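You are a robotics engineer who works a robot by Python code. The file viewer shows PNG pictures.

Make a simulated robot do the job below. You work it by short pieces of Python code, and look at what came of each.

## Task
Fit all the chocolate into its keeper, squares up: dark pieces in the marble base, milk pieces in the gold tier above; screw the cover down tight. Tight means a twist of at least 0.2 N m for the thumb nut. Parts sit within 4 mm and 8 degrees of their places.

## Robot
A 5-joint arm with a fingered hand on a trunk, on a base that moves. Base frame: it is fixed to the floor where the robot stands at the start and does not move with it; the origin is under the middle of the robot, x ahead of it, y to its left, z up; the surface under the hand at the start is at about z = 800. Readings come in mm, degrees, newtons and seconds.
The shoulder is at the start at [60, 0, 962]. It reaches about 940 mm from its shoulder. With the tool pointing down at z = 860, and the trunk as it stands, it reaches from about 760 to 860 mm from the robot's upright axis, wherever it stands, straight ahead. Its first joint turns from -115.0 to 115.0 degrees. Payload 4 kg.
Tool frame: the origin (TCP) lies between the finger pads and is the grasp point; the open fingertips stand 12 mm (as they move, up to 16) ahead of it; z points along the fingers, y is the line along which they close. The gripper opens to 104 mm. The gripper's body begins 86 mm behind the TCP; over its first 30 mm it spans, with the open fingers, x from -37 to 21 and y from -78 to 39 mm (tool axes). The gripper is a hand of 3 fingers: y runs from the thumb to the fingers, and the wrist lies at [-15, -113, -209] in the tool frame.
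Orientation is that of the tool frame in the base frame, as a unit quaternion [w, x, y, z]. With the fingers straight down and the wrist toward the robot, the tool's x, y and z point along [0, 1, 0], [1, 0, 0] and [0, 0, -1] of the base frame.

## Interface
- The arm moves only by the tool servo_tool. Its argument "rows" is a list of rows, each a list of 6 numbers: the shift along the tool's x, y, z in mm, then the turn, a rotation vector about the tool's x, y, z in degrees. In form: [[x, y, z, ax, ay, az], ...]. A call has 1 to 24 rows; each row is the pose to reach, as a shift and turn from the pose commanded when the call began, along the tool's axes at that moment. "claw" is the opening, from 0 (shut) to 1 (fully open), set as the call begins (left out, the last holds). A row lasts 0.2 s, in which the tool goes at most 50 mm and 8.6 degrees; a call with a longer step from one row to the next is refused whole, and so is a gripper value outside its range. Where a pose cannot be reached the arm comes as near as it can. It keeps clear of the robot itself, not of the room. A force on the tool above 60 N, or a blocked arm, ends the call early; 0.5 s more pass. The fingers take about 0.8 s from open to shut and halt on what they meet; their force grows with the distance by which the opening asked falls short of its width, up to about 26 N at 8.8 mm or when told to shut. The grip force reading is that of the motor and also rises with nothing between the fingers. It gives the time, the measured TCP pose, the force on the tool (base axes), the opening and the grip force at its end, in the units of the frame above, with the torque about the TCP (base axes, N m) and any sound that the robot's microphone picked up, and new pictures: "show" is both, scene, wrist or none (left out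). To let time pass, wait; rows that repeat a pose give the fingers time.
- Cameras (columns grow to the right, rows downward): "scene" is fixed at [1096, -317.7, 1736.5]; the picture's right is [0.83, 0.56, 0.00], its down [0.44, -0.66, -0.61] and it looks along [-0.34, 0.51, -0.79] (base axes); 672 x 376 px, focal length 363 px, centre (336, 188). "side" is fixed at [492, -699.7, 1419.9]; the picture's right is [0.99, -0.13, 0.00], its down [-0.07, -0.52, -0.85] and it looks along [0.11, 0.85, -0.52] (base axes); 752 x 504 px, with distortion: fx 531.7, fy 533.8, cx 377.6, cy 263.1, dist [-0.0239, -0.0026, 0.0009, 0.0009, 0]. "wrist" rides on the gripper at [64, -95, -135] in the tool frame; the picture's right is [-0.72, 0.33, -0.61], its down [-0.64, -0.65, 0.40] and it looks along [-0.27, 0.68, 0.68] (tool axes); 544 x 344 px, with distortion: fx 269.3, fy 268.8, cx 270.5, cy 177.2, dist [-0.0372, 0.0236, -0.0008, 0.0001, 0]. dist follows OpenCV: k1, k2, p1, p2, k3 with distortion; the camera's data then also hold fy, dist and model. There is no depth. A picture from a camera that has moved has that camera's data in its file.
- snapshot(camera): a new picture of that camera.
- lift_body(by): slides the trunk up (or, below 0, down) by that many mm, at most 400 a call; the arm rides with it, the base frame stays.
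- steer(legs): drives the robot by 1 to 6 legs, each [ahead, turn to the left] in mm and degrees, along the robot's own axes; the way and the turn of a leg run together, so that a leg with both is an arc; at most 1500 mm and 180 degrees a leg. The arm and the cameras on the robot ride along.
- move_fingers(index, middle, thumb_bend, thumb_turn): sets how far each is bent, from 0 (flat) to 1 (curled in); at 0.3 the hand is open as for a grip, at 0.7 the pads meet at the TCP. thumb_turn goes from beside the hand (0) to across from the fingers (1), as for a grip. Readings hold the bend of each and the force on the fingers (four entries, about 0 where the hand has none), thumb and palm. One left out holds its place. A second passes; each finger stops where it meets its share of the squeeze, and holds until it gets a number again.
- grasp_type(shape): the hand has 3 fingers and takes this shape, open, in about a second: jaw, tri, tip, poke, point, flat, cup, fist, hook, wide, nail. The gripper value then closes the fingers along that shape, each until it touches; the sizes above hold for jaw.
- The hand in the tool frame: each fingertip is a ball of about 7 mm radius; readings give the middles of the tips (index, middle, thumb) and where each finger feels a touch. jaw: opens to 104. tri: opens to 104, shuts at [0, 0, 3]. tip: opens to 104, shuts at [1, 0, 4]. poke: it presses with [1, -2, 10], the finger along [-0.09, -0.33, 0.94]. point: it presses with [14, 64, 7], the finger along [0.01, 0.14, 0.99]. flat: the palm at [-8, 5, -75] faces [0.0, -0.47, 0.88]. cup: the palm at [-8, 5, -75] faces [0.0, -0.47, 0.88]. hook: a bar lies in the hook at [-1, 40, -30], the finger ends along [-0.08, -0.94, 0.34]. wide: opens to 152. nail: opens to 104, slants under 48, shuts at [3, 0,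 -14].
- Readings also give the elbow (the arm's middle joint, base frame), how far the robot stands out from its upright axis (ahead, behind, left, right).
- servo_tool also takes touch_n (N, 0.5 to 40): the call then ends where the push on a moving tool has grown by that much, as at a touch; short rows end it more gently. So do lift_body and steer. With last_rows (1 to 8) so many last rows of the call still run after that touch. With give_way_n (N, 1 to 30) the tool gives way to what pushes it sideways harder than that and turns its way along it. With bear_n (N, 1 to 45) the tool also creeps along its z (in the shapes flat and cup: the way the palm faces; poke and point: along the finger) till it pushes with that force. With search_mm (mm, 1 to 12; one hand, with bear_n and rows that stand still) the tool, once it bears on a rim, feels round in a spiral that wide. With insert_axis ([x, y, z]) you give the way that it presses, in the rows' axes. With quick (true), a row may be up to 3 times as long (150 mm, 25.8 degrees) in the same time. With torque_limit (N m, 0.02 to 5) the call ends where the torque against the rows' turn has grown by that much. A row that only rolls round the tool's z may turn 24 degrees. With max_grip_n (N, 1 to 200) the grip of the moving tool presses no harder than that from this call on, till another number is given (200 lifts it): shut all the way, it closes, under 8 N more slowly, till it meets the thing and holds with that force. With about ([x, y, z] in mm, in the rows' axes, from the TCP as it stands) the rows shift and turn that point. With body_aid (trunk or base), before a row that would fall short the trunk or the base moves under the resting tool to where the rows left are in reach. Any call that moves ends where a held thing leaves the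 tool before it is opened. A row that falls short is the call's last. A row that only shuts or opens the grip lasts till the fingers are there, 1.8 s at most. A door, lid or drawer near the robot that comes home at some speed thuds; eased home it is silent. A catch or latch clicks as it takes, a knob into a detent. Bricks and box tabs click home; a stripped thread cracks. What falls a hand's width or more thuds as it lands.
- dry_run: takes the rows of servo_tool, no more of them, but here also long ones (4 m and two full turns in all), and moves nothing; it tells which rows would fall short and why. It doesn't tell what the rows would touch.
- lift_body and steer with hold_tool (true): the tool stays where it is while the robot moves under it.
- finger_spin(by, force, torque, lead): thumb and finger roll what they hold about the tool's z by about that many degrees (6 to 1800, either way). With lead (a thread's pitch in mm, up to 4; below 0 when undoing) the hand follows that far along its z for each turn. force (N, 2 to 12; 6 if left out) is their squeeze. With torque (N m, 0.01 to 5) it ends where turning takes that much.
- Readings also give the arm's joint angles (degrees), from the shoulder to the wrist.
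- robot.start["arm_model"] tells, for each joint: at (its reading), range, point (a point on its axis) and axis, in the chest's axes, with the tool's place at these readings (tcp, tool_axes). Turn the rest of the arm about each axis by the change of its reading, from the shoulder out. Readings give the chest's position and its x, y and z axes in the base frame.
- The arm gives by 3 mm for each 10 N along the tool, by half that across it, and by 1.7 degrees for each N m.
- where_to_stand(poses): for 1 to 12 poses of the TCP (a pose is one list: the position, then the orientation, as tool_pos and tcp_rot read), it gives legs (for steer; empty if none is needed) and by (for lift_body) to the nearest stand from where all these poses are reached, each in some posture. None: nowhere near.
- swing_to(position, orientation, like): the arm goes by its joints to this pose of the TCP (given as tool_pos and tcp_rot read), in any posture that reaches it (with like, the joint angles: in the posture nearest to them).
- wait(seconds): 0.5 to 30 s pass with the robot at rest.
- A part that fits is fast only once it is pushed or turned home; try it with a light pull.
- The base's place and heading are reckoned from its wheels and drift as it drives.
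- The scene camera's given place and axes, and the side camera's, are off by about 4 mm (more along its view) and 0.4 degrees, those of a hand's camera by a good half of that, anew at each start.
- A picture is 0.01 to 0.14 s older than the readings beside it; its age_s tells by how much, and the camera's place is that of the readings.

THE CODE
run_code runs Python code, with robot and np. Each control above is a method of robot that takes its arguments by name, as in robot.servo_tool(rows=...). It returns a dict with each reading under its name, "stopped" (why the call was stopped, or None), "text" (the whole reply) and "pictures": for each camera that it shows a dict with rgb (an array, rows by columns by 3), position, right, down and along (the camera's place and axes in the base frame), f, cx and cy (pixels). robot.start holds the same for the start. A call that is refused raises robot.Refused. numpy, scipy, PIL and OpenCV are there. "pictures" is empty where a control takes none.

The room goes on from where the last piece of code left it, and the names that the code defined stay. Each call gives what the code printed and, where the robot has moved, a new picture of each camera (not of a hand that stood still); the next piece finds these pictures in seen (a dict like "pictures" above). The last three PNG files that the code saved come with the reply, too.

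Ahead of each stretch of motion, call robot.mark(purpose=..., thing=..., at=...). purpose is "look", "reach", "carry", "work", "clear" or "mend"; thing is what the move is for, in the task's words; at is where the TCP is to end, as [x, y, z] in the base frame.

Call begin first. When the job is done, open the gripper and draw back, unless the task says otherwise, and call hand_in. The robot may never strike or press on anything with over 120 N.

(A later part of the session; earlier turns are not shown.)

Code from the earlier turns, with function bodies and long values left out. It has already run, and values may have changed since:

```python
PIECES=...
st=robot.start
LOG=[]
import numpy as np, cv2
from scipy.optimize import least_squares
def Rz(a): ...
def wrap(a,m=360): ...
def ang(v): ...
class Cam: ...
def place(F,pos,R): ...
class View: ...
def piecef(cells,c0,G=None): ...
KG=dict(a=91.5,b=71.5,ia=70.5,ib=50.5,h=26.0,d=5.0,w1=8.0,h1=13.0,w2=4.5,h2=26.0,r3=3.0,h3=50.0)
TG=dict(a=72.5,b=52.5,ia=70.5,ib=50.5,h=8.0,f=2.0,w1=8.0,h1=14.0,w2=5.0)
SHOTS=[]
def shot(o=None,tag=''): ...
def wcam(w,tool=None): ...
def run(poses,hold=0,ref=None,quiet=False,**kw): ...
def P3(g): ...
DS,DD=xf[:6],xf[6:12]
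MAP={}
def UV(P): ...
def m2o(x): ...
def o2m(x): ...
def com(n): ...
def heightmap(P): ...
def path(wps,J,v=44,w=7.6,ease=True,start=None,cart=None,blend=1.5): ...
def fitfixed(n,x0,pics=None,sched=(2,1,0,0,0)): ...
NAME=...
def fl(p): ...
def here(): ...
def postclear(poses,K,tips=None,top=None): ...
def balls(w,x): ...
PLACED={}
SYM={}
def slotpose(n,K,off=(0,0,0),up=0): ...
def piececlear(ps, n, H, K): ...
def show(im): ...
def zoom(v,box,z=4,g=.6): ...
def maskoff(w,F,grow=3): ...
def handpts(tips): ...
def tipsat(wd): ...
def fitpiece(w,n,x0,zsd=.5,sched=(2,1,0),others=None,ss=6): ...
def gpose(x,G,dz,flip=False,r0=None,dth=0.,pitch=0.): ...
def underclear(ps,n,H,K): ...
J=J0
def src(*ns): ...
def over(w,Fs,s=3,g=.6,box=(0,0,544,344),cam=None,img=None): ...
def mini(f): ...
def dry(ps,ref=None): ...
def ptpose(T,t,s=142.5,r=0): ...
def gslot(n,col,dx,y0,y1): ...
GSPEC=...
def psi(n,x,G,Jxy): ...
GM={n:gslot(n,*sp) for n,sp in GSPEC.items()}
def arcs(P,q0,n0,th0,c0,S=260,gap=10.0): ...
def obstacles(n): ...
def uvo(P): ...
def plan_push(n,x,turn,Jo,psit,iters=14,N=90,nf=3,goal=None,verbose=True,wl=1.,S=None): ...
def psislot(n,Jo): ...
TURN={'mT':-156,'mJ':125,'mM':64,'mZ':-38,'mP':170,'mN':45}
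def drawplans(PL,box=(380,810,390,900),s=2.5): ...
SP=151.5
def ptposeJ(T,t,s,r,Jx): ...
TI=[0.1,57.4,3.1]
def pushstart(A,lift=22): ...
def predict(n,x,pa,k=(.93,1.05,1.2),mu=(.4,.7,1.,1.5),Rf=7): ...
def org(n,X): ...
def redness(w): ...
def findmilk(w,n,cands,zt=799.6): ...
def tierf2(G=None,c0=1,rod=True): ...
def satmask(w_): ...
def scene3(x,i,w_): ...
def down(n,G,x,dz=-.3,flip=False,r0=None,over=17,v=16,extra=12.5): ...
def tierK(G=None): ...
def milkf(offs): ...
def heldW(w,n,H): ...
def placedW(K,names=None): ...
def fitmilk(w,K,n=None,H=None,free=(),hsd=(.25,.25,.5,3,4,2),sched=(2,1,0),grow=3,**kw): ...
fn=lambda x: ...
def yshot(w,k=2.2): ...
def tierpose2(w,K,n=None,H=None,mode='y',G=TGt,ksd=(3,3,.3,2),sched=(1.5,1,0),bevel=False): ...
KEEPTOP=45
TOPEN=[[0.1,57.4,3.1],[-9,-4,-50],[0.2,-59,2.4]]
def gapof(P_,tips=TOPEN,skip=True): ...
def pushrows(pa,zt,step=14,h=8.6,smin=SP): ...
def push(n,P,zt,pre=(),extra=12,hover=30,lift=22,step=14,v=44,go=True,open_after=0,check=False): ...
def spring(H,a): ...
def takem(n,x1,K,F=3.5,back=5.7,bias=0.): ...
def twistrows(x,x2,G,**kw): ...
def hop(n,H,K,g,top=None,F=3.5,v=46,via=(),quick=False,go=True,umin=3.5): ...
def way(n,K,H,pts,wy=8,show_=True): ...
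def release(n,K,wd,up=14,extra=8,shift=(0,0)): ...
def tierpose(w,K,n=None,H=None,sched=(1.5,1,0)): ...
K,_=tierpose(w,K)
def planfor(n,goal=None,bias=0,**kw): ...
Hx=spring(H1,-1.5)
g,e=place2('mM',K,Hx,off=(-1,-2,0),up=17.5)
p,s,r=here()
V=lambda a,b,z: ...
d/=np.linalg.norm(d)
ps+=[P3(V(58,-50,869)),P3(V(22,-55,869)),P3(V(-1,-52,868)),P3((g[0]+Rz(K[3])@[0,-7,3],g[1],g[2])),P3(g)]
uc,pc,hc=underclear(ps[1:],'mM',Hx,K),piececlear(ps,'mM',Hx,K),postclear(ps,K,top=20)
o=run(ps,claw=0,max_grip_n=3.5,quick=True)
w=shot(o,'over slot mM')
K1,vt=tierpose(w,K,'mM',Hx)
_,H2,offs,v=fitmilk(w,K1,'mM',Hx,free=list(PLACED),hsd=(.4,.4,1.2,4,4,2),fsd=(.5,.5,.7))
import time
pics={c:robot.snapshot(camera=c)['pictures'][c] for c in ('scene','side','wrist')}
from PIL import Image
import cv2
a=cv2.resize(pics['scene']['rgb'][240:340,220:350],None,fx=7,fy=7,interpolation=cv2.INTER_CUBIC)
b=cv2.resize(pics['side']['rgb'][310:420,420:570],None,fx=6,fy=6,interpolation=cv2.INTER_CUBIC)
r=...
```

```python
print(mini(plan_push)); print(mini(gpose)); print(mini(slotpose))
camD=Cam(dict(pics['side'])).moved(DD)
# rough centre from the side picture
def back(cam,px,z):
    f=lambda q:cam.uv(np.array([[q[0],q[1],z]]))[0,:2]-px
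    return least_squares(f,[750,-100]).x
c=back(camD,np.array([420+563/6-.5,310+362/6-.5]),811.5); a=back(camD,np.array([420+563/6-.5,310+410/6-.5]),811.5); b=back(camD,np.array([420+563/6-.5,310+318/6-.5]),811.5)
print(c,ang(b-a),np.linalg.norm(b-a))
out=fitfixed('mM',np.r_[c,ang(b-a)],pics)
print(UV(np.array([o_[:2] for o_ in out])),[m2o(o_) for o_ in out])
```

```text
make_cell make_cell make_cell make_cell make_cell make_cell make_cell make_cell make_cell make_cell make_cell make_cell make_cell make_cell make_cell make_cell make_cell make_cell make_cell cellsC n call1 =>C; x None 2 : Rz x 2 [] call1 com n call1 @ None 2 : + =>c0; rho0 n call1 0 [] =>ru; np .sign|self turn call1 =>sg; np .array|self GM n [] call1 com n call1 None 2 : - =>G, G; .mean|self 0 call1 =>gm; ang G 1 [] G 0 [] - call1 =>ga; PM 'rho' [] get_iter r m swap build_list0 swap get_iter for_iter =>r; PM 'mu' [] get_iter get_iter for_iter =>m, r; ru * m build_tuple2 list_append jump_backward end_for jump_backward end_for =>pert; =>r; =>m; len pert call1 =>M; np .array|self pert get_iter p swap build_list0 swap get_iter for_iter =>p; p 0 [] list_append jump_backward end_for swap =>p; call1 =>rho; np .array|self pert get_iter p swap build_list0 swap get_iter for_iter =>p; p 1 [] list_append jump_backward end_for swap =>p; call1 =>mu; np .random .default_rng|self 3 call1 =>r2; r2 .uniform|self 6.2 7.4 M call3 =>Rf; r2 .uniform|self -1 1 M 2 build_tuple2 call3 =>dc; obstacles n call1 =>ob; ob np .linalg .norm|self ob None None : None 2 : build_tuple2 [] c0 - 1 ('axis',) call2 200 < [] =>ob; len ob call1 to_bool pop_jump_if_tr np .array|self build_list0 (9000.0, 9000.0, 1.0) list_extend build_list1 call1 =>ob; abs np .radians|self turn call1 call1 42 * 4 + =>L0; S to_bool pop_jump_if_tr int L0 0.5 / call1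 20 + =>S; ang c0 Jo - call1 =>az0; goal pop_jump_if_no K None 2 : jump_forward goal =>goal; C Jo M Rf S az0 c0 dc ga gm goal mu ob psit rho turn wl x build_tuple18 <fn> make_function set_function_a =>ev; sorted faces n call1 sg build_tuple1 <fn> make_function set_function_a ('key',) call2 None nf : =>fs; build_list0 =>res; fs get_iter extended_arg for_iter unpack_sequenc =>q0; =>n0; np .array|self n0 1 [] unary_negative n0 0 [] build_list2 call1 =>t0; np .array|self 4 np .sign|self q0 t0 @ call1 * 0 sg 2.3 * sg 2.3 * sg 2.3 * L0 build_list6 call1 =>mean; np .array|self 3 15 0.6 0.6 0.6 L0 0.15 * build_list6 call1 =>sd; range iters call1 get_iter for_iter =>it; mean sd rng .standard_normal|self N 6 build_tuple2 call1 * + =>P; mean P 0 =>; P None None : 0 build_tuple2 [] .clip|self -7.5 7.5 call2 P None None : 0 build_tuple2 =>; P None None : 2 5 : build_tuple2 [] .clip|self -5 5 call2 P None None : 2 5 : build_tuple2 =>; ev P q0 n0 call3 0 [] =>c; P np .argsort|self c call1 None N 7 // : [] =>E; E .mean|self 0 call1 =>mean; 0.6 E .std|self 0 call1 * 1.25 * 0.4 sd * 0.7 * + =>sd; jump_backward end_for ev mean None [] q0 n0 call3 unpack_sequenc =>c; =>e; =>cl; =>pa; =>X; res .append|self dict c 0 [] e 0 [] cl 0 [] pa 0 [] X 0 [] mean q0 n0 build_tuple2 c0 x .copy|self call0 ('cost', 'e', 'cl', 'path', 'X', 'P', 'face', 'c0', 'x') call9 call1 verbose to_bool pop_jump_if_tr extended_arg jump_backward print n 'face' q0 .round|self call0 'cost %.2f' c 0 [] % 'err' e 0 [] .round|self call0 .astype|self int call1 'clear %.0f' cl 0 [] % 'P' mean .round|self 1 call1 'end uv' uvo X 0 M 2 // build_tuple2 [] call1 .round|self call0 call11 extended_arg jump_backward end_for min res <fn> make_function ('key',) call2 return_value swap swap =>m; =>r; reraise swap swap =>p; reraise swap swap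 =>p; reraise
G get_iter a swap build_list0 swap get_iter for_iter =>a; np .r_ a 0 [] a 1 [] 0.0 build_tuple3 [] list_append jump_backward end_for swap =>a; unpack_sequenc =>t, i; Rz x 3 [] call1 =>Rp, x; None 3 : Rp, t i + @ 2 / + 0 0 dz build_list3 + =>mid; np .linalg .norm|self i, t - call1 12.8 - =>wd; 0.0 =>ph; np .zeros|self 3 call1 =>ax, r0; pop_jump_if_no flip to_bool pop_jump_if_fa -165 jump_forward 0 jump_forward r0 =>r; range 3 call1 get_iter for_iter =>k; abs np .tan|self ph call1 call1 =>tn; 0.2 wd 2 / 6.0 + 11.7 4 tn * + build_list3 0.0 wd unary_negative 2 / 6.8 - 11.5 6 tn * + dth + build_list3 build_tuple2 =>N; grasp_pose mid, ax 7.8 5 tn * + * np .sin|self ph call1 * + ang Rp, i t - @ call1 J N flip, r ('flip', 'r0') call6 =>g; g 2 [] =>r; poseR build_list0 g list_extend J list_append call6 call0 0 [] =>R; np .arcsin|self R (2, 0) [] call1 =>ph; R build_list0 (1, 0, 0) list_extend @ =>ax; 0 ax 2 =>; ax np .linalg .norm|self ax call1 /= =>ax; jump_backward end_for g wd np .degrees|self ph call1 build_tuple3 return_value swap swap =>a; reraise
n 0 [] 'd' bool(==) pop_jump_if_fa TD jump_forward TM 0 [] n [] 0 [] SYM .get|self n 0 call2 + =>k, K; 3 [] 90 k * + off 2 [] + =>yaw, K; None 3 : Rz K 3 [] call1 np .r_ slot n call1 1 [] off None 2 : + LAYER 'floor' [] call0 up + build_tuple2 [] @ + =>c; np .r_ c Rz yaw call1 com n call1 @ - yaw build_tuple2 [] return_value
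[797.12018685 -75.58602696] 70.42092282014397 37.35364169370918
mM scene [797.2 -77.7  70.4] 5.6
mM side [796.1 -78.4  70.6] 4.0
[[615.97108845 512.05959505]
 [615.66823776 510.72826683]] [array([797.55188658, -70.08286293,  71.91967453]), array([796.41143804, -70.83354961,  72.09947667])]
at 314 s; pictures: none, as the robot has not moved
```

```python
MAP['mM']=np.mean(out,0)
K=np.array([700.0,3.1,825.3,-42.6])
for s_ in (0,2):
    SYM['mM']=s_; GM['mM']=gslot('mM',*GSPEC['mM']); x=m2o(MAP['mM'])
    print(s_,GM['mM'],GSPEC['mM'],slotpose('mM',K).round(1),psi('mM',x,GM['mM'],J[:2]),psislot('mM',J[:2]))
print(mini(obstacles)); print(mini(heightmap))
print(type(LOG),len(LOG)); print(LOG[-1] if not isinstance(LOG[-1],dict) else list(LOG[-1].keys()))
print([ (s.get('name') if isinstance(s,dict) else s[0]) for s in SHOTS[-30:]] if isinstance(SHOTS,list) else list(SHOTS)[-30:])
```

```text
0 ((18.3, -36.4), (18.3, 15.6)) (3, -1.7, 0, 1) [671.7   1.9 832.9 -42.6] (np.float64(133.83626265810324), np.float64(411.0982238183268)) 1.877768622874811
2 ((-18.3, 36.4), (-18.3, -15.6)) (3, -1.7, 0, 1) [671.7   1.9 832.9 137.4] (np.float64(-44.5633553626914), np.float64(370.43625756406044)) 1.877768622874811
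build_list0 =>pts; MAP .items|self call0 get_iter extended_arg for_iter unpack_sequenc =>m, x; m2o x call1 =>x; Rz x 2 [] call1 None 2 : None 2 : build_tuple2 [] =>Q; m PIECES contains_op pop_jump_if_fa m, n bool(!=) pop_jump_if_fa pts PIECES m [] 'cells' [] get_iter c swap build_list0 swap get_iter for_iter =>c; np .r_ x None 2 : Q np .array|self c call1 20.0 * @ + 13.5 build_tuple2 [] list_append jump_backward end_for swap =>c; += =>pts; m 'nut' bool(==) pop_jump_if_fa pts .append|self np .r_ x None 2 : 14 build_tuple2 [] call1 m 'K' bool(==) pop_jump_if_tr jump_backward pts np .linspace|self -93 93 20 call3 get_iter a b swap build_list0 swap get_iter for_iter =>a; (-73, 73) get_iter get_iter for_iter =>b; np .r_ x None 2 : Q, a b build_list2 @ + 3 build_tuple2 [] list_append jump_backward end_for jump_backward end_for swap =>b; =>a; np .linspace|self -73 73 16 call3 get_iter b a swap build_list0 swap get_iter for_iter =>b; (-93, 93) get_iter get_iter for_iter =>a; np .r_ x None 2 : Q, a b build_list2 @ + 3 build_tuple2 [] list_append jump_backward end_for jump_backward end_for swap =>a; =>b; + += =>pts; extended_arg jump_backward end_for np .array|self pts call1 return_value swap swap =>c; reraise swap swap =>b; =>a; reraise swap swap =>a; =>b; reraise
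np .full|self len P call1 ZT call2 =>h; MAP 'K' [] =>K, P; None None : None 2 : build_tuple2 [] K None 2 : - Rz K 2 [] call1 None 2 : None 2 : build_tuple2 [] @ =>q; ZT KEEPTOP + h abs q None None : 0 build_tuple2 [] call1 94 < abs q None None : 1 build_tuple2 [] call1 74 < & =>; ZT 67 + h np .hypot|self q None None : 0 build_tuple2 [] 20 + q None None : 1 build_tuple2 [] call2 6 < =>; MAP .items|self call0 get_iter for_iter unpack_sequenc =>n, x; n PIECES contains_op pop_jump_if_tr jump_backward PIECES n [] 'cells' [] get_iter for_iter =>c; np .abs|self P None None : None 2 : build_tuple2 [] x None 2 : - Rz x 2 [] call1 None 2 : None 2 : build_tuple2 [] @ np .array|self c call1 20 * - call1 .max|self 1 call1 10 < =>m; np .maximum|self h, m [] ZT 12.4 + call2 h, m =>; jump_backward end_for jump_backward end_for (('tier', (74, 54, 16)), ('cover', (78, 58, 42)), ('nut', (14, 14, 22))) get_iter for_iter unpack_sequenc =>n; unpack_sequenc =>a, b; =>hh; n MAP contains_op pop_jump_if_tr jump_backward P None None : None 2 : build_tuple2 [] MAP n [] None 2 : - Rz MAP n [] 2 [] call1 None 2 : None 2 : build_tuple2 [] @ =>q; ZT hh + h abs q None None : 0 build_tuple2 [] call1 a < abs q None None : 1 build_tuple2 [] call1 b < & =>; jump_backward end_for h return_value
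<class 'list'> 170
['stopped', 'text', 'time_s', 'tool_pos', 'tcp_rot', 'force', 'torque', 'width', 'finger_force', 'shape', 'bend', 'finger forces', 'fingertips', 'joint angles', 'elbow', "joints allow a turn about the tool's z of", 'trunk travel left (down, up)', 'robot x, y, heading', 'stands out', 'chest position', 'chest axes', 'stopped in row 8']
[None, None, None, None, None, None, None, None, None, None, None, None, None, None, None, None, None, None, None, None, None, None, None, None, None, None, None, None, None, None]
at 314 s; pictures: none, as the robot has not moved
```

```python
SYM['mM']=2; GM['mM']=gslot('mM',*GSPEC['mM']); TURN['mM']=46
import inspect
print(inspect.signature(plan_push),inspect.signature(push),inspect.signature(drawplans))
t0=time.time(); P=planfor('mM',iters=20); print(time.time()-t0)
print(mini(drawplans))
```

```text
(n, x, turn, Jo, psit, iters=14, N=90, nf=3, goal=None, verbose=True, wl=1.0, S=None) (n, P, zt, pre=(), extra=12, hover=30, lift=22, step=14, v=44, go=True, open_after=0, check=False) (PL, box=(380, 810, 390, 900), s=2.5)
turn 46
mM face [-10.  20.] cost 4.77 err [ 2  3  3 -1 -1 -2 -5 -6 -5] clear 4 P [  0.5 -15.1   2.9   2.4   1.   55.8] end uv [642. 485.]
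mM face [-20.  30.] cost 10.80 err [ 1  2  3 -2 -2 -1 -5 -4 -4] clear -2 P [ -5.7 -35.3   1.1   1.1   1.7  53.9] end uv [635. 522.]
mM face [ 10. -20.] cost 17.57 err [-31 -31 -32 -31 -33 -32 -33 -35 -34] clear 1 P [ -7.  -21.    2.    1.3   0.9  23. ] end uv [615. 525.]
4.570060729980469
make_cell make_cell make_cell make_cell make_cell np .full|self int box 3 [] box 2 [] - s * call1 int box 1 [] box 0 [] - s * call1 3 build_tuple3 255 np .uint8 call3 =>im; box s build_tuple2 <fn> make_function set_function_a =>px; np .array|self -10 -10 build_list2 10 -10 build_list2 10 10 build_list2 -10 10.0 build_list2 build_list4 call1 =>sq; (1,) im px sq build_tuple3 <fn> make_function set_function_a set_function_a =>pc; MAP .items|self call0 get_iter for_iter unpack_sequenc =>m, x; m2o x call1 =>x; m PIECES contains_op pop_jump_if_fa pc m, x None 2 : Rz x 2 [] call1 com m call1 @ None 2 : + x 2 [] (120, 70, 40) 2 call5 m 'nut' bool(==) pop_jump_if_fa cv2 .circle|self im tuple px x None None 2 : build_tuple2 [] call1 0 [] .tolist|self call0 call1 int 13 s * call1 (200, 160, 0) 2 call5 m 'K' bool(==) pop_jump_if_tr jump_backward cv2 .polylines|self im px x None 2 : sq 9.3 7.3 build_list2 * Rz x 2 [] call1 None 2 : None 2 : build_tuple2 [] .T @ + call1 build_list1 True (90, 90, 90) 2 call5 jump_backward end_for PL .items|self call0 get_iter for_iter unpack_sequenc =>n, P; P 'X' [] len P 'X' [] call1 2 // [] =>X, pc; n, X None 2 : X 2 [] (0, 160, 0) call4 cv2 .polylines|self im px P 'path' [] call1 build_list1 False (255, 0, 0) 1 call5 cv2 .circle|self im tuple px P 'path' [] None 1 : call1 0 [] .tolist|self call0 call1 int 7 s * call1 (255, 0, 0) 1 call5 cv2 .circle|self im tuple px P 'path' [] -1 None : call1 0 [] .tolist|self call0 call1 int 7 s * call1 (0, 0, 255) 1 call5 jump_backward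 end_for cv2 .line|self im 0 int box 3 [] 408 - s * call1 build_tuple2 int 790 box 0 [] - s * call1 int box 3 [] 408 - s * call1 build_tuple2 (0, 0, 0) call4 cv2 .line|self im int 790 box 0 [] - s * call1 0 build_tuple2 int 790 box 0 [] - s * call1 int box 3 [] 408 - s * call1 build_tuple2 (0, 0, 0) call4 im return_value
at 314 s; pictures: none, as the robot has not moved
```

```python
im=drawplans({'mM':P},box=(380,810,390,760),s=2.5); show(im)
print(P['path'][[0,-1]],uvo(P['path'][[0,-1]]))
ps=push('mM',P,799.6,pre=[],open_after=0,go=False)
print([ (fl(p),) for p,R in ps])
print(st['width'],st['shape'],st['joint angles'],KEEPTOP)
```

```text
[[ 778.40910612  -64.53218893]
 [ 783.81938578 -116.81607069]] [[598.31757194 502.80706133]
 [638.42822102 468.83632026]]
pitch [30.  30.  28.5 25.  21.5 18. ]
7 5 5 rows; gaps [31, 22, 12, 10, 3, -11, -14, 3, 4, 4, 8, 9, 25, 45, 41, 34, 30] post 69.0 wall 534.8 index [61, 52, 44, 36, 25, 11, 8]
[([733.7, -78.6, 867.3],), ([734.1, -80.8, 865.7],), ([734.6, -83.0, 864.1],), ([735.0, -85.1, 862.4],), ([735.4, -86.7, 856.2],), ([735.4, -86.8, 841.7],), ([735.4, -86.8, 839.2],), ([731.9, -92.6, 839.2],), ([728.0, -105.4, 837.9],), ([727.7, -118.2, 834.8],), ([731.3, -129.8, 831.7],), ([733.1, -134.8, 828.4],), ([731.4, -135.9, 840.4],)]
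17.2 tip [-11.2, 64.6, 0.0, 138.5, 0.0, -60.3, -4.8] 45
at 314 s; pictures: p1143.png
```

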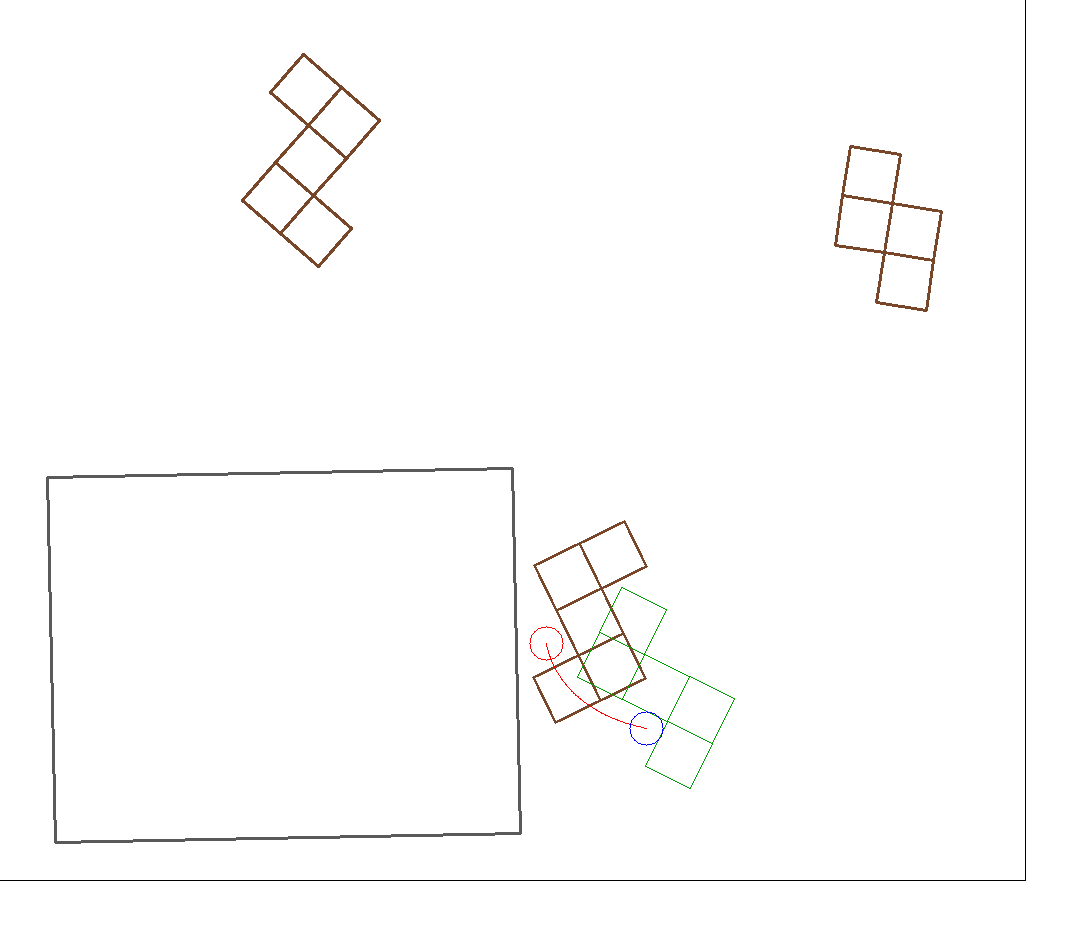

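```python
print(KG,TG,TI,SP,TOPEN)
S=handpts(TOPEN); print(S.shape); print(S.round(0).astype(int).tolist())
print(mini(ptpose))
```

```text
{'a': 92.9, 'b': 73.25, 'ia': 70.5, 'ib': 50.6, 'h': 22.2, 'd': 6.8, 'w1': 9.7, 'h1': 26.4, 'w2': np.float64(4.6), 'h2': np.float64(25.66), 'r3': np.float64(2.65), 'h3': np.float64(50.64)} {'a': 73.5, 'b': 53.6, 'ia': 70.5, 'ib': 50.6, 'h': 8.5, 'f': 2.4, 'w1': 9.5, 'h1': 14.4, 'w2': 5.0} [0.1, 57.4, 3.1] 151.5 [[0.1, 57.4, 3.1], [-9, -4, -50], [0.2, -59, 2.4]]
(55, 4)
[[0, -59, 2, 8], [0, -56, -3, 9], [0, -54, -8, 9], [0, -51, -13, 9], [6, -51, -13, 8], [2, -51, -13, 8], [-2, -51, -13, 8], [-6, -51, -13, 8], [0, -51, -13, 9], [0, -47, -23, 10], [0, -42, -33, 10], [0, -38, -43, 11], [0, -38, -43, 12], [0, -34, -53, 15], [0, -29, -62, 17], [0, -25, -72, 19], [0, 57, 3, 7], [0, 59, -2, 7], [0, 60, -6, 8], [0, 62, -11, 8], [0, 62, -11, 9], [1, 62, -16, 10], [1, 62, -21, 11], [2, 63, -26, 12], [2, 63, -26, 12], [3, 57, -38, 13], [3, 51, -50, 14], [4, 45, -62, 15], [-11, 25, -23, 11], [-10, 17, -25, 10], [-10, 8, -28, 10], [-9, 0, -30, 9], [-11, 25, -23, 11], [-12, 31, -36, 12], [-13, 36, -49, 13], [-14, 42, -62, 14], [-9, 0, -30, 9], [-9, -1, -37, 8], [-9, -3, -43, 8], [-9, -4, -50, 7], [-5, -10, -98, 30], [-5, 3, -94, 27], [-5, 17, -89, 25], [-5, 30, -85, 22], [64, -95, -135, 24], [30, -78, -135, 16], [-15, -113, -209, 58], [-15, -83, -169, 52], [-15, -53, -129, 48], [-5, -5, -85, 36], [0, -25, -70, 20], [0, -43, -46, 14], [2, 48, -55, 17], [-9, 25, -22, 11], [-9, 0, -30, 10]]
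np .array|self t float call2 =>t; np .array|self T float call2 =>p; range 5 call1 get_iter for_iter =>i, T; poseR p, s r J call4 0 [] t @ - =>p; jump_backward end_for p, s r build_tuple3 return_value
at 314 s; pictures: none, as the robot has not moved
```

```python
KM=m2o(MAP['K']); print(KM,K)
def kgap(P_,tips=TOPEN,det=False):
    p_,R_=P_; S=handpts(tips); W=S[:,:3]@R_.T+p_; q=(W-np.r_[KM[:2],0])@Rz(KM[2]); d=[]
    for lo,hi in (((-93,-73.3,700),(93,73.3,825.6)),((-74,-54,700),(74,54,845.5)),((-23,-3,700),(-17,3,869.5))):
        d.append(np.linalg.norm(np.maximum(np.maximum(np.array(lo)-q,q-np.array(hi)),0),axis=1)-S[:,3])
    d=np.array(d); return d.min() if not det else (d.min(1).round(1),d.argmin(1))
q0=np.r_[P['path'][0],799.6+8.6]
for s_ in (151.5,157,162,167,172):
    print(s_,[ (r_,)+kgap(P3(ptpose(q0,TI,s_,r_)),det=True) for r_ in (-20,0,20)])
print([round(kgap(p_),1) for p_ in ps])
```

```text
[699.35928503   4.67467273 -42.63      ] [700.    3.1 825.3 -42.6]
151.5 [(-20, array([-1.7,  9.3, 85.5]), array([22, 25, 49])), (0, array([ 4.1, 12. , 86.8]), array([21, 54, 49])), (20, array([ 1.8,  3.3, 87.9]), array([53, 54, 49]))]
157 [(-20, array([-1.5, 10.6, 87.1]), array([22, 25, 49])), (0, array([ 4.6, 14.7, 88.4]), array([22, 54, 49])), (20, array([ 4.7,  6.4, 87.3]), array([53, 54,  4]))]
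162 [(-20, array([-1.2, 11.7, 89.2]), array([22, 25, 49])), (0, array([ 5. , 17.7, 90.3]), array([22, 54, 49])), (20, array([ 5.2,  9.9, 85.2]), array([16, 54,  4]))]
167 [(-20, array([-1.2, 12.9, 91.6]), array([24, 25, 49])), (0, array([ 5.2, 20.8, 92.6]), array([16, 54, 49])), (20, array([ 5.2, 13.4, 82.9]), array([16, 54,  4]))]
172 [(-20, array([-1.4, 14. , 94.5]), array([24, 25, 49])), (0, array([ 5.2, 22.3, 95.3]), array([16, 25, 49])), (20, array([ 5.2, 16.8, 80.9]), array([16, 30,  4]))]
[np.float64(20.1), np.float64(19.1), np.float64(13.5), np.float64(8.1), np.float64(5.2), np.float64(5.2), np.float64(5.2), np.float64(7.1), np.float64(14.6), np.float64(25.5), np.float64(36.2), np.float64(39.7), np.float64(44.2)]
at 314 s; pictures: none, as the robot has not moved
```

```python
print(SHOTS[-1].keys())
for s_ in SHOTS[-26:]:
    o_=s_.get('o',s_)
    try: print(s_.get('tag',s_.get('label')),o_.get('time_s'),np.round(o_['tool_pos'],1),np.round(o_['force'],1),o_['width'],o_['finger_force'],o_['finger forces'])
    except Exception as e: print('err',e)
print(mini(balls)); print(mini(twistrows))
```

```text
dict_keys(['position', 'right', 'down', 'along', 'f', 'cx', 'cy', 'fy', 'dist', 'model', 'age_s', 'rgb', 'tool', 'tips', 'width', 'tag', 'stand', 'und'])
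err 'tool_pos'
err 'tool_pos'
err 'tool_pos'
err 'tool_pos'
err 'tool_pos'
err 'tool_pos'
err 'tool_pos'
err 'tool_pos'
err 'tool_pos'
err 'tool_pos'
err 'tool_pos'
err 'tool_pos'
err 'tool_pos'
err 'tool_pos'
err 'tool_pos'
err 'tool_pos'
err 'tool_pos'
err 'tool_pos'
err 'tool_pos'
err 'tool_pos'
err 'tool_pos'
err 'tool_pos'
err 'tool_pos'
err 'tool_pos'
err 'tool_pos'
err 'tool_pos'
w 'tool' [] unpack_sequenc =>p, R; (2, 0) get_iter k swap build_list0 swap get_iter for_iter =>k; Rz x 3 [] unary_negative call1 p, R w 'tips' [] k [] @ + x None 3 : - @ .round|self 1 call1 list_append jump_backward end_for swap =>k; return_value swap swap =>k; reraise
_tw x, x2 G build_tuple3 build_map0 kw dict_merge call1 =>rs; here call0 unpack_sequenc =>p, s; =>r, rs; -1 [] unpack_sequenc =>pe, Re; sr Re, pe J call3 None 2 : unpack_sequenc =>se, re; max 1 int np .ceil|self abs re, r - call1 6.5 / call1 call1 call2 =>n, pe; build_list0 (0, 0, 0.6) list_extend + =>mid; np .arange|self 1 n 1 + call2 n / get_iter t swap build_list0 swap get_iter for_iter =>t; P3 p, mid p - t * + s, se s - t * + r, re r - t * + build_tuple3 call1 list_append jump_backward end_for swap =>t; rs -1 [] build_list1 + return_value swap swap =>t; reraise
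at 314 s; pictures: none, as the robot has not moved
```

```python
from scipy.spatial.transform import Rotation as Ro
def tipsW(o):
    q=o['tcp_rot']; R=Ro.from_quat([q[1],q[2],q[3],q[0]]).as_matrix(); return np.array(o['tool_pos'])+np.array(o['fingertips'])@R.T
print(LOG[-1]['fingertips'])
for o_ in LOG[-34:]:
    try:
        q=o_['tcp_rot']; R=Ro.from_quat([q[1],q[2],q[3],q[0]]).as_matrix(); T=tipsW(o_)
        print('%.1f'%o_['time_s'],np.round(o_['tool_pos']),'F',np.round(o_['force'],1),'w',o_['width'],'ff',o_['finger_force'],o_['finger forces'],'z %.1f %.1f'%(T[2,2],T[0,2]),'lean %.0f'%np.degrees(np.arcsin(R[2,0])),o_['stopped'])
    except Exception as e: print('err',e)
```

```text
[[-0.1, 14.6, 3.8], [-9.0, -4.2, -46.9], [0.0, -17.6, 3.8]]
255.3 [683.  11. 862.] F [ 0.1  0.5 -2.2] w 14.8 ff 17.4 [10.4, 5.8, 0.1, 0.0, 15.6, 0.1] z 860.1 859.5 lean 11 None
256.7 [684.  13. 859.] F [-1.8  1.3 -0.7] w 14.8 ff 17.6 [10.3, 6.9, 0.1, 0.0, 15.5, 0.1] z 857.2 855.9 lean 10 stopped in row 5: the force on the tool changed by as much as was asked; the commanded pose now lies on the row's line, as far along as the tool got
258.8 [684.  14. 845.] F [-0.5  1.   3.8] w 15.4 ff 17.9 [9.9, 10.1, 0.0, 0.1, 16.2, 0.0] z 843.0 842.3 lean 9 None
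260.6 [681.  15. 875.] F [ 0.3  0.3 -0.3] w 40.9 ff 0.0 [0.0, 0.0, 0.1, 0.0, 0.1, 0.0] z 872.2 872.1 lean 9 None
264.6 [ 914. -119.  852.] F [-0.3  0.1  0.3] w 40.9 ff 0.0 [0.0, 0.0, 0.0, 0.0, 0.1, 0.1] z 853.7 843.8 lean -0 None
266.2 [ 839. -143.  852.] F [ 0.1 -0.3  0.7] w 40.9 ff 0.0 [0.0, 0.0, 0.0, 0.1, 0.0, 0.0] z 853.9 844.0 lean -0 None
267.1 [ 839. -143.  852.] F [-0.7  0.8  1.1] w 98.1 ff 0.2 [0.0, 0.1, 0.1, 0.0, 0.0, 0.1] z 858.8 841.0 lean -0 None
270.0 [ 805. -121.  822.] F [ 0.4  0.5 -0.5] w 104.0 ff 0.0 [0.0, 0.0, 0.1, 0.0, 0.0, 0.0] z 828.4 811.3 lean -0 None
273.5 [ 768. -146.  830.] F [ 0.1  0.  -0.7] w 104.0 ff 0.0 [0.0, 0.1, 0.0, 0.1, 0.0, 0.0] z 836.2 819.9 lean -0 None
274.9 [ 846. -114.  841.] F [-0.4 -0.6  0. ] w 62.0 ff 0.1 [0.0, 0.0, 0.0, 0.0, 0.0, 0.0] z 837.7 835.5 lean 6 None
276.4 [ 844. -107.  812.] F [ 0.1  0.3 -0.4] w 72.3 ff 0.0 [0.0, 0.0, 0.1, 0.0, 0.0, 0.0] z 808.7 807.7 lean -3 None
277.9 [ 844. -106.  812.] F [0.2 0.2 0.3] w 57.5 ff 3.4 [2.4, 0.1, 0.1, 0.1, 2.2, 0.1] z 808.3 808.0 lean -3 None
278.7 [ 846. -108.  812.] F [-0.7 -0.4  2.5] w 57.8 ff 3.8 [2.7, 0.0, 0.0, 0.0, 2.6, 0.0] z 808.4 808.2 lean 3 None
281.2 [670.  53. 862.] F [ 0.4 -0.7 -0.2] w 57.5 ff 3.3 [2.2, 0.0, 0.0, 0.0, 2.0, 0.0] z 858.4 858.0 lean 3 None
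282.4 [670.  54. 851.] F [ 1.2 -0.3  1.7] w 56.8 ff 3.2 [4.9, 0.0, 0.0, 0.0, 3.0, 0.0] z 847.4 847.0 lean 3 None
283.6 [669.  55. 864.] F [0.1 0.1 0.7] w 70.7 ff 0.1 [0.0, 0.0, 0.0, 0.0, 0.0, 0.0] z 860.9 860.7 lean 3 None
285.3 [840.  28. 851.] F [0.6 0.1 0. ] w 96.2 ff 0.1 [0.0, 0.2, 0.0, 0.0, 0.1, 0.0] z 875.4 823.9 lean -0 None
288.5 [874. -73. 830.] F [ 0.5  0.4 -0.2] w 96.2 ff 0.0 [0.0, 0.0, 0.0, 0.0, 0.0, 0.0] z 838.2 819.3 lean 0 None
290.1 [931. -20. 842.] F [ 0.3 -1.2 -0.2] w 32.4 ff 0.1 [0.1, 0.0, 0.0, 0.0, 0.0, 0.0] z 838.9 837.7 lean 2 None
291.4 [934. -13. 811.] F [ 0.7 -0.7  1. ] w 30.5 ff 0.1 [0.1, 0.0, 0.1, 0.1, 0.4, 0.0] z 808.5 806.8 lean 10 None
292.7 [934. -13. 812.] F [-0.3  0.2  2.3] w 11.6 ff 3.2 [3.9, 0.1, 0.1, 0.1, 4.5, 0.0] z 807.9 806.8 lean 10 None
293.9 [933. -12. 813.] F [-0.5 -0.9  6. ] w 10.3 ff 3.5 [7.5, 0.0, 0.0, 0.0, 5.7, 0.0] z 809.6 808.0 lean -4 None
296.4 [642.   1. 862.] F [-0.2  0.4 -0.7] w 11.9 ff 3.6 [3.8, 0.1, 0.1, 0.1, 3.7, 0.1] z 858.5 856.9 lean 1 None
298.0 [640.   2. 850.] F [ 1.2 -0.4  2. ] w 11.0 ff 3.7 [4.0, 0.0, 0.0, 0.1, 4.7, 0.1] z 846.6 844.7 lean 1 None
299.8 [639.   1. 866.] F [-0.2 -0.9 -0.2] w 29.8 ff 0.1 [0.0, 0.0, 0.0, 0.0, 0.0, 0.0] z 862.6 862.2 lean 1 None
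301.4 [674. -11. 896.] F [0.6 0.  0. ] w 29.8 ff 0.1 [0.0, 0.0, 0.0, 0.1, 0.1, 0.0] z 893.1 892.1 lean 1 None
304.4 [1008.   60.  836.] F [-0.4  1.2 -0.1] w 96.9 ff 0.0 [0.1, 0.1, 0.0, 0.0, 0.0, 0.0] z 843.2 825.6 lean -0 None
307.0 [1000.   -9.  833.] F [ 0.9 -0.5  0.3] w 96.9 ff 0.0 [0.0, 0.0, 0.0, 0.1, 0.1, 0.0] z 839.3 822.5 lean 0 None
308.3 [1069.    4.  842.] F [-0.6  0.5  0. ] w 56.8 ff 0.0 [0.0, 0.1, 0.0, 0.0, 0.0, 0.0] z 838.9 837.9 lean -4 None
309.4 [1073.   11.  812.] F [0.2 0.2 0.6] w 51.4 ff 0.0 [0.0, 0.1, 0.0, 0.0, 0.8, 0.0] z 808.2 807.5 lean -6 None
310.3 [1073.   11.  812.] F [0.2 0.9 3. ] w 33.0 ff 4.3 [2.1, 0.0, 0.0, 0.1, 3.6, 0.0] z 808.4 807.7 lean -6 None
311.2 [1071.   10.  813.] F [ 0.7 -0.4  3.7] w 33.4 ff 4.0 [6.2, 0.0, 0.1, 0.1, 6.8, 0.0] z 809.6 808.8 lean -6 None
312.0 [1071.   10.  824.] F [-0.3  0.4 -0.2] w 33.6 ff 4.7 [4.4, 0.0, 0.1, 0.1, 4.4, 0.1] z 820.0 819.5 lean -6 None
313.9 [733. -78. 868.] F [-0.4  0.4  0.9] w 17.2 ff 0.1 [0.0, 0.0, 0.0, 0.1, 0.0, 0.0] z 864.2 864.2 lean -3 stopped in row 8: the held thing left the tool; the commanded pose is now the measured one
at 314 s; pictures: none, as the robot has not moved
```

```python
KEEPTOP=0
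_gap0=gapof
def gapof(P_,tips=TOPEN,skip=True):
    return min(_gap0(P_,tips,skip),kgap(P_,tips)+.5)
ps=push('mM',P,799.6,pre=[],open_after=0,go=False)
print([fl(p) for p,R in ps]); print([round(kgap(p_),1) for p_ in ps]); print([fl(p+R@TI) for p,R in ps])
```

```text
pitch [9. 9. 9. 9. 9. 9.]
5 5 5 rows; gaps [19, 10, 5, 4, 4, 6, 8, 8, 11, 15, 29, 35, 30, 31, 30] post 69.0 wall 518.0 index [57, 40, 21, 11, 8]
[[732.2, -80.6, 861.8], [729.8, -86.7, 849.3], [728.4, -90.4, 833.0], [728.4, -90.4, 822.3], [728.4, -90.4, 819.8], [724.9, -96.1, 819.8], [721.5, -108.3, 819.8], [722.8, -120.3, 819.8], [727.7, -131.1, 819.8], [730.7, -135.6, 819.8], [729.1, -136.7, 831.8]]
[np.float64(19.0), np.float64(10.4), np.float64(5.2), np.float64(4.5), np.float64(4.1), np.float64(6.1), np.float64(11.5), np.float64(20.3), np.float64(28.9), np.float64(33.4), np.float64(40.7)]
[[780.8, -50.3, 856.7], [779.4, -59.1, 840.2], [778.4, -64.5, 821.4], [778.4, -64.5, 810.7], [778.4, -64.5, 808.2], [775.2, -70.8, 808.2], [772.6, -84.6, 808.2], [774.7, -98.6, 808.2], [780.4, -111.4, 808.2], [783.8, -116.8, 808.2], [782.2, -118.0, 820.2]]
at 314 s; pictures: none, as the robot has not moved
```

```python
zt=799.6; gs=pushrows(P['path'],zt,step=12); A=gs[0]; p,s,r=here()
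U=lambda h:(A[0]+[0,0,h],A[1],A[2])
mix=lambda a,b,t:(a[0]+(b[0]-a[0])*t,a[1]+(b[1]-a[1])*t,a[2]+(b[2]-a[2])*t)
a0=(p,s,r); a1=U(42)
rows=[mix(a0,a1,.3),mix(a0,a1,.62),mix(a0,a1,.9),U(36),U(26),U(18)]
ps=[P3(g) for g in rows]; print([fl(p_) for p_,_ in ps],[round(kgap(q),1) for q in ps],dry(ps)[:60])
robot.mark(purpose='mend',thing=NAME['mM'],at=fl(A[0]))
o=run(ps,claw=1.0); w=shot(o,'beside mM')
xo,v=findmilk(w,'mM',[np.r_[P['x'][:2],zt,P['x'][2]]],zt); print(xo,P['x'])
K1,vt=tierpose(w,K); print(K1)
show(over(w,[(place(piecef(PIECES['mM']['cells'],1),xo[:3],Rz(xo[3])),(0,255,0))],2))
```

```text
pitch [9. 9. 9. 9. 9. 9. 9.]
[[731.9, -81.4, 866.2], [730.3, -85.5, 864.2], [728.9, -89.1, 862.4], [728.4, -90.4, 855.8], [728.4, -90.4, 845.8], [728.4, -90.4, 837.8]] [np.float64(21.4), np.float64(22.3), np.float64(21.5), np.float64(15.4), np.float64(8.0), np.float64(5.2)] every row is in reach
fingertips at the last pose, as now be
t=316.0 at [727.6 -89.8 837.8] rd-cmd [array([-0.5,  0.6, -0.2]), array([-2.5,  1.5,  0.2])] [ 0.11 -0.03 -0.06] F [1.5, -0.2, -0.5] w 94.1 grip 0.1
silhouette 0.19 [803.  -74.2 799.6  70.6]
mM fit [802.07 -74.51 800.12  70.25] sd [0.47 0.16 0.53 0.32] rms 4.6
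[802.06765416 -74.51209397 800.12280127  70.25408896] [796.98166231 -70.45820627  72.0095756 ]
tier [699.96   1.87 825.89 -42.67] moved (u,v,z) [ 0.8  -0.93  0.59] spread [ 0.24  0.32 -0.67  0.07]
[699.9613086    1.87218219 825.89287076 -42.66724267]
at 316 s; pictures: scene, wrist, side, p1144.png
```

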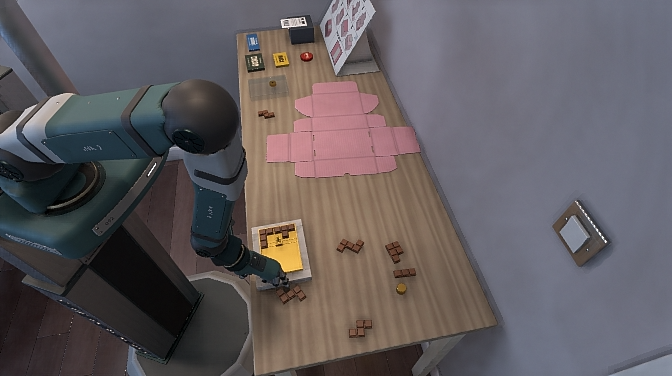

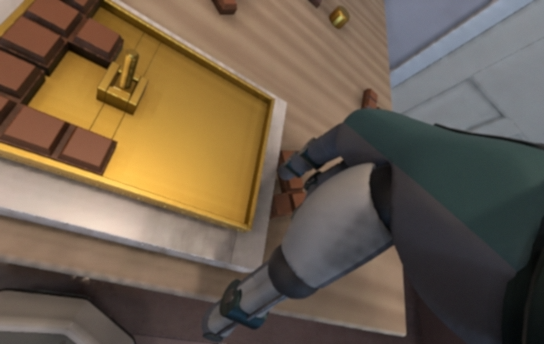

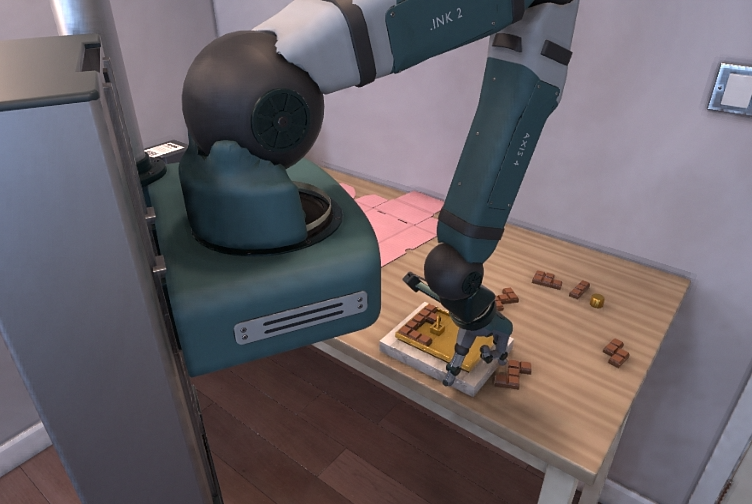

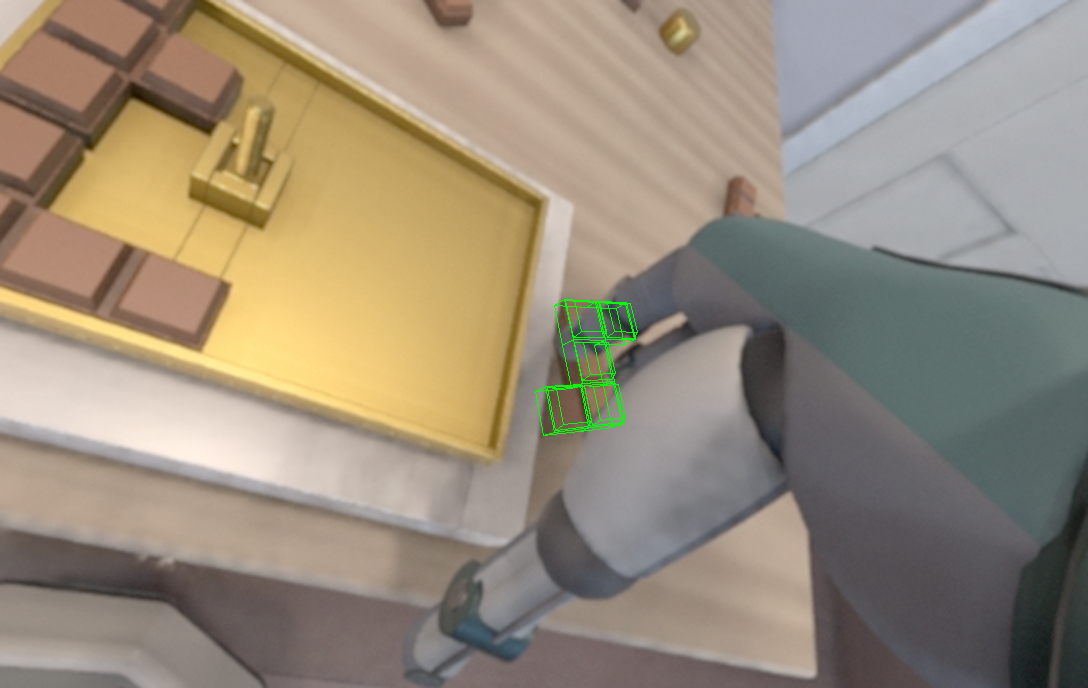

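```python
print(st['fingertips'],tipsW(st).round(1),P['path'][0])
x0=np.r_[P['x'][:2],zt,P['x'][2]]
F0=place(piecef(PIECES['mM']['cells'],1),x0[:3],Rz(x0[3])); F1=place(piecef(PIECES['mM']['cells'],1),xo[:3],Rz(xo[3]))
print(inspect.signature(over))
a=over(w,[(F0,(0,255,0))],6,box=(250,130,340,240)); b=over(w,[],6,box=(250,130,340,240))
show(np.hstack([np.array(a),np.array(b)]))
out2=fitfixed('mM',MAP['mM'],seen)
b=cv2.resize(seen['side']['rgb'][310:420,420:570],None,fx=6,fy=6,interpolation=cv2.INTER_CUBIC); show(b)
```

```text
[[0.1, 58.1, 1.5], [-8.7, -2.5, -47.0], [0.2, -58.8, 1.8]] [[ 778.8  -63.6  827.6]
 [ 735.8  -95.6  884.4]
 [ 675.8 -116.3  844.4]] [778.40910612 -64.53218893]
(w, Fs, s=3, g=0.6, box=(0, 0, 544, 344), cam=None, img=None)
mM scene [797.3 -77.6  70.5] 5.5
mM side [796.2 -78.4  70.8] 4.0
at 316 s; pictures: p1145.png, p1146.png
```

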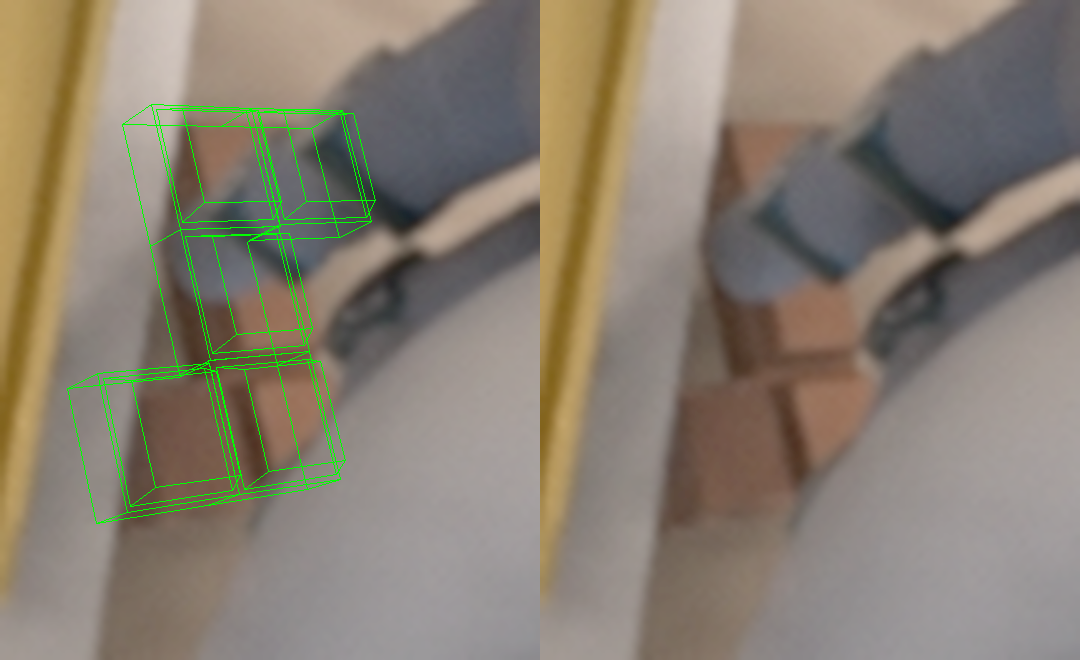

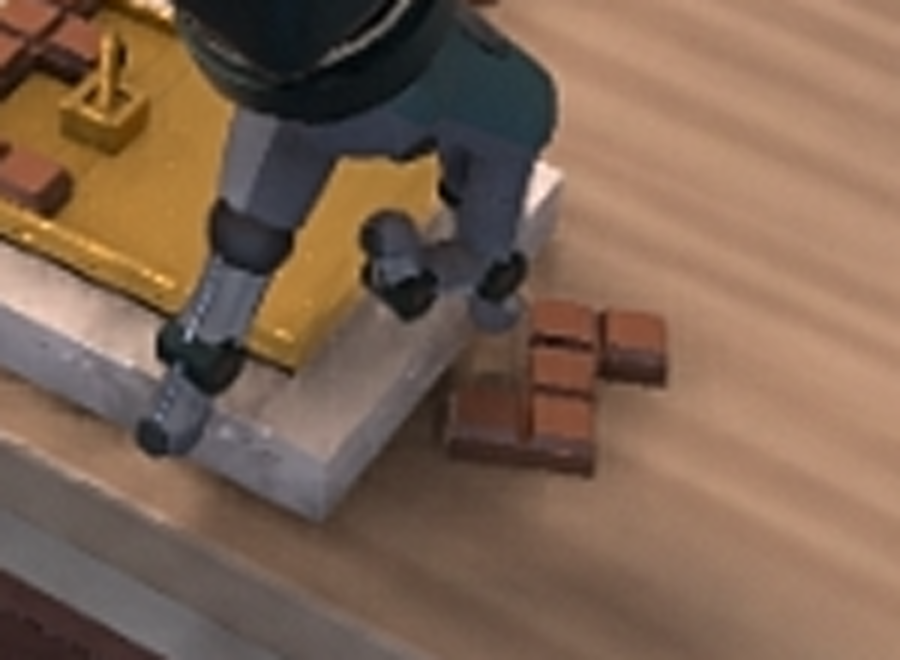

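```python
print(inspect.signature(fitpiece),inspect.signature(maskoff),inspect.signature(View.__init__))
cam=wcam(w)
# hand-picked corners of the squares' tops (pixels of the 6x crop)
def bk(px,z):
    px=np.array([250+px[0]/6-.5,130+px[1]/6-.5]); return least_squares(lambda q:cam.uv(np.array([[q[0],q[1],z]]))[0,:2]-px,[790,-70]).x
pts=[(780-540,353),(858-540,346),(790-540,382),(809-540,480)]
Fs=piecef(PIECES['mM']['cells'],1)
for q in pts:
    b_=bk(q,zt+11.9); print(q,b_.round(1),(Rz(-x0[3])[:2,:2]@(b_-x0[:2])).round(1))
xl,v=fitpiece(w,'mM',x0+[0,-2.5,0,0],sched=(1,0),zsd=.3)
a=over(w,[(place(Fs,xl[:3],Rz(xl[3])),(0,255,0))],6,box=(250,130,340,240)); show(a)
```

```text
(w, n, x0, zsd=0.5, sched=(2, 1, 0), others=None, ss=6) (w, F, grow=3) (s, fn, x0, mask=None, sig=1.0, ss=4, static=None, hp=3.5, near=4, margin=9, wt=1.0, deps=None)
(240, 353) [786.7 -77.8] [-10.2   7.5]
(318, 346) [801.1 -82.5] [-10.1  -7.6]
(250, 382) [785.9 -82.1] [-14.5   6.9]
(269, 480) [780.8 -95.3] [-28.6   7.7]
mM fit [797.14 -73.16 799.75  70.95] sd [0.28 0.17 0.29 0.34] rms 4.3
at 316 s; pictures: p1147.png
```

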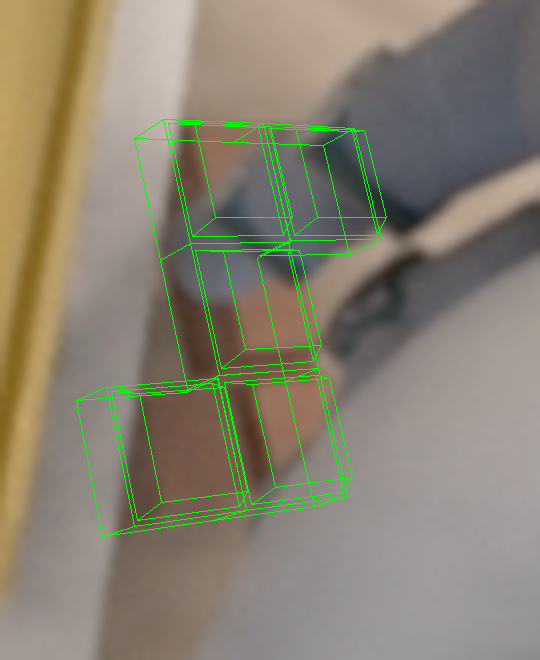

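```python
n='mM'; d=np.r_[xl[:2]-x0[:2],0]; pa=P['path']+d[:2]; gs=pushrows(pa,zt,step=12); A=gs[0]
Xm=P['X'][len(P['X'])//2].copy(); Xm[:2]+=d[:2]; x=org(n,Xm); g,wd,ph=gpose(x,GM[n],30)
away=np.r_[pa[-1]-Xm[:2],0]; away/=np.linalg.norm(away); se=gs[-1][1]; E=(gs[-1][0]+away*2+[0,0,12],se,0)
ps1=path([(E[0]+[0,0,14],se-2,0),g],J,v=34,start=P3(E),blend=.6)
ps=[P3((A[0]+[0,0,9],A[1],A[2])),P3((A[0]+[0,0,2.5],A[1],A[2]))]+[P3(q) for q in gs]+[P3(E)]
print([round(kgap(q),1) for q in ps],[round(gapof(q,tipsat(wd+12)),1) for q in ps1],dry(ps+ps1)[:30],wd,ph)
robot.mark(purpose='mend',thing=NAME[n],at=fl(gs[-1][0]))
o=run(ps); assert not o['stopped']
robot.mark(purpose='mend',thing=NAME[n],at=fl(g[0]-[0,0,30]))
o=run(ps1,claw=(wd+12)/104); w=shot(o,'over mM')
x1,v=findmilk(w,n,[org(n,np.r_[X[:2]+d[:2],X[2]]) for X in P['X']],zt); MAP[n]=o2m(x1[[0,1,3]])
print('twist left',wrap(psislot(n,J[:2])-psi(n,x1[[0,1,3]],GM[n],J[:2])[0]),'lean',gpose(x1,GM[n],0)[2],gpose(slotpose(n,K),GM[n],0)[2],uvo(x1[:2]))
show(over(w,[(place(Fs,x1[:3],Rz(x1[3])),(0,255,0))],2))
```

```text
pitch [9. 9. 9. 9. 9. 9. 9.]
[np.float64(7.2), np.float64(6.4), np.float64(6.1), np.float64(7.4), np.float64(11.0), np.float64(17.0), np.float64(24.1), np.float64(31.4), np.float64(35.1), np.float64(42.3)] [np.float64(36.5), np.float64(32.2), np.float64(31.9), np.float64(30.7)] every row is in reach
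fingerti 39.2 -2.107455366842063
t=320.7 at [ 728.5 -139.3  831.8] rd-cmd [array([-1.8,  0. , -0.9]), array([-0.7, -1.3,  1. ])] [-0.01 -0.07  0.08] F [0.5, -0.7, 0.5] w 94.1 grip 0.0
t=322.0 at [ 794.4 -131.1  841.9] rd-cmd [array([-0.6, -0.4,  0.1]), array([-0.6,  0.2,  0.3])] [-0.06 -0.07  0.1 ] F [0.8, 0.2, -0.2] w 52.3 grip 0.1
silhouette 0.69 [ 799.2 -109.1  799.6  110.8]
mM fit [ 797.85 -109.14  800.07  110.8 ] sd [0.1  0.02 0.15 0.06] rms 1.6
twist left 0.34726403491899305 lean -2.476920043581017 -2.862150329745181 [643.23406996 484.09442638]
at 322 s; pictures: scene, wrist, side, p1148.png
```

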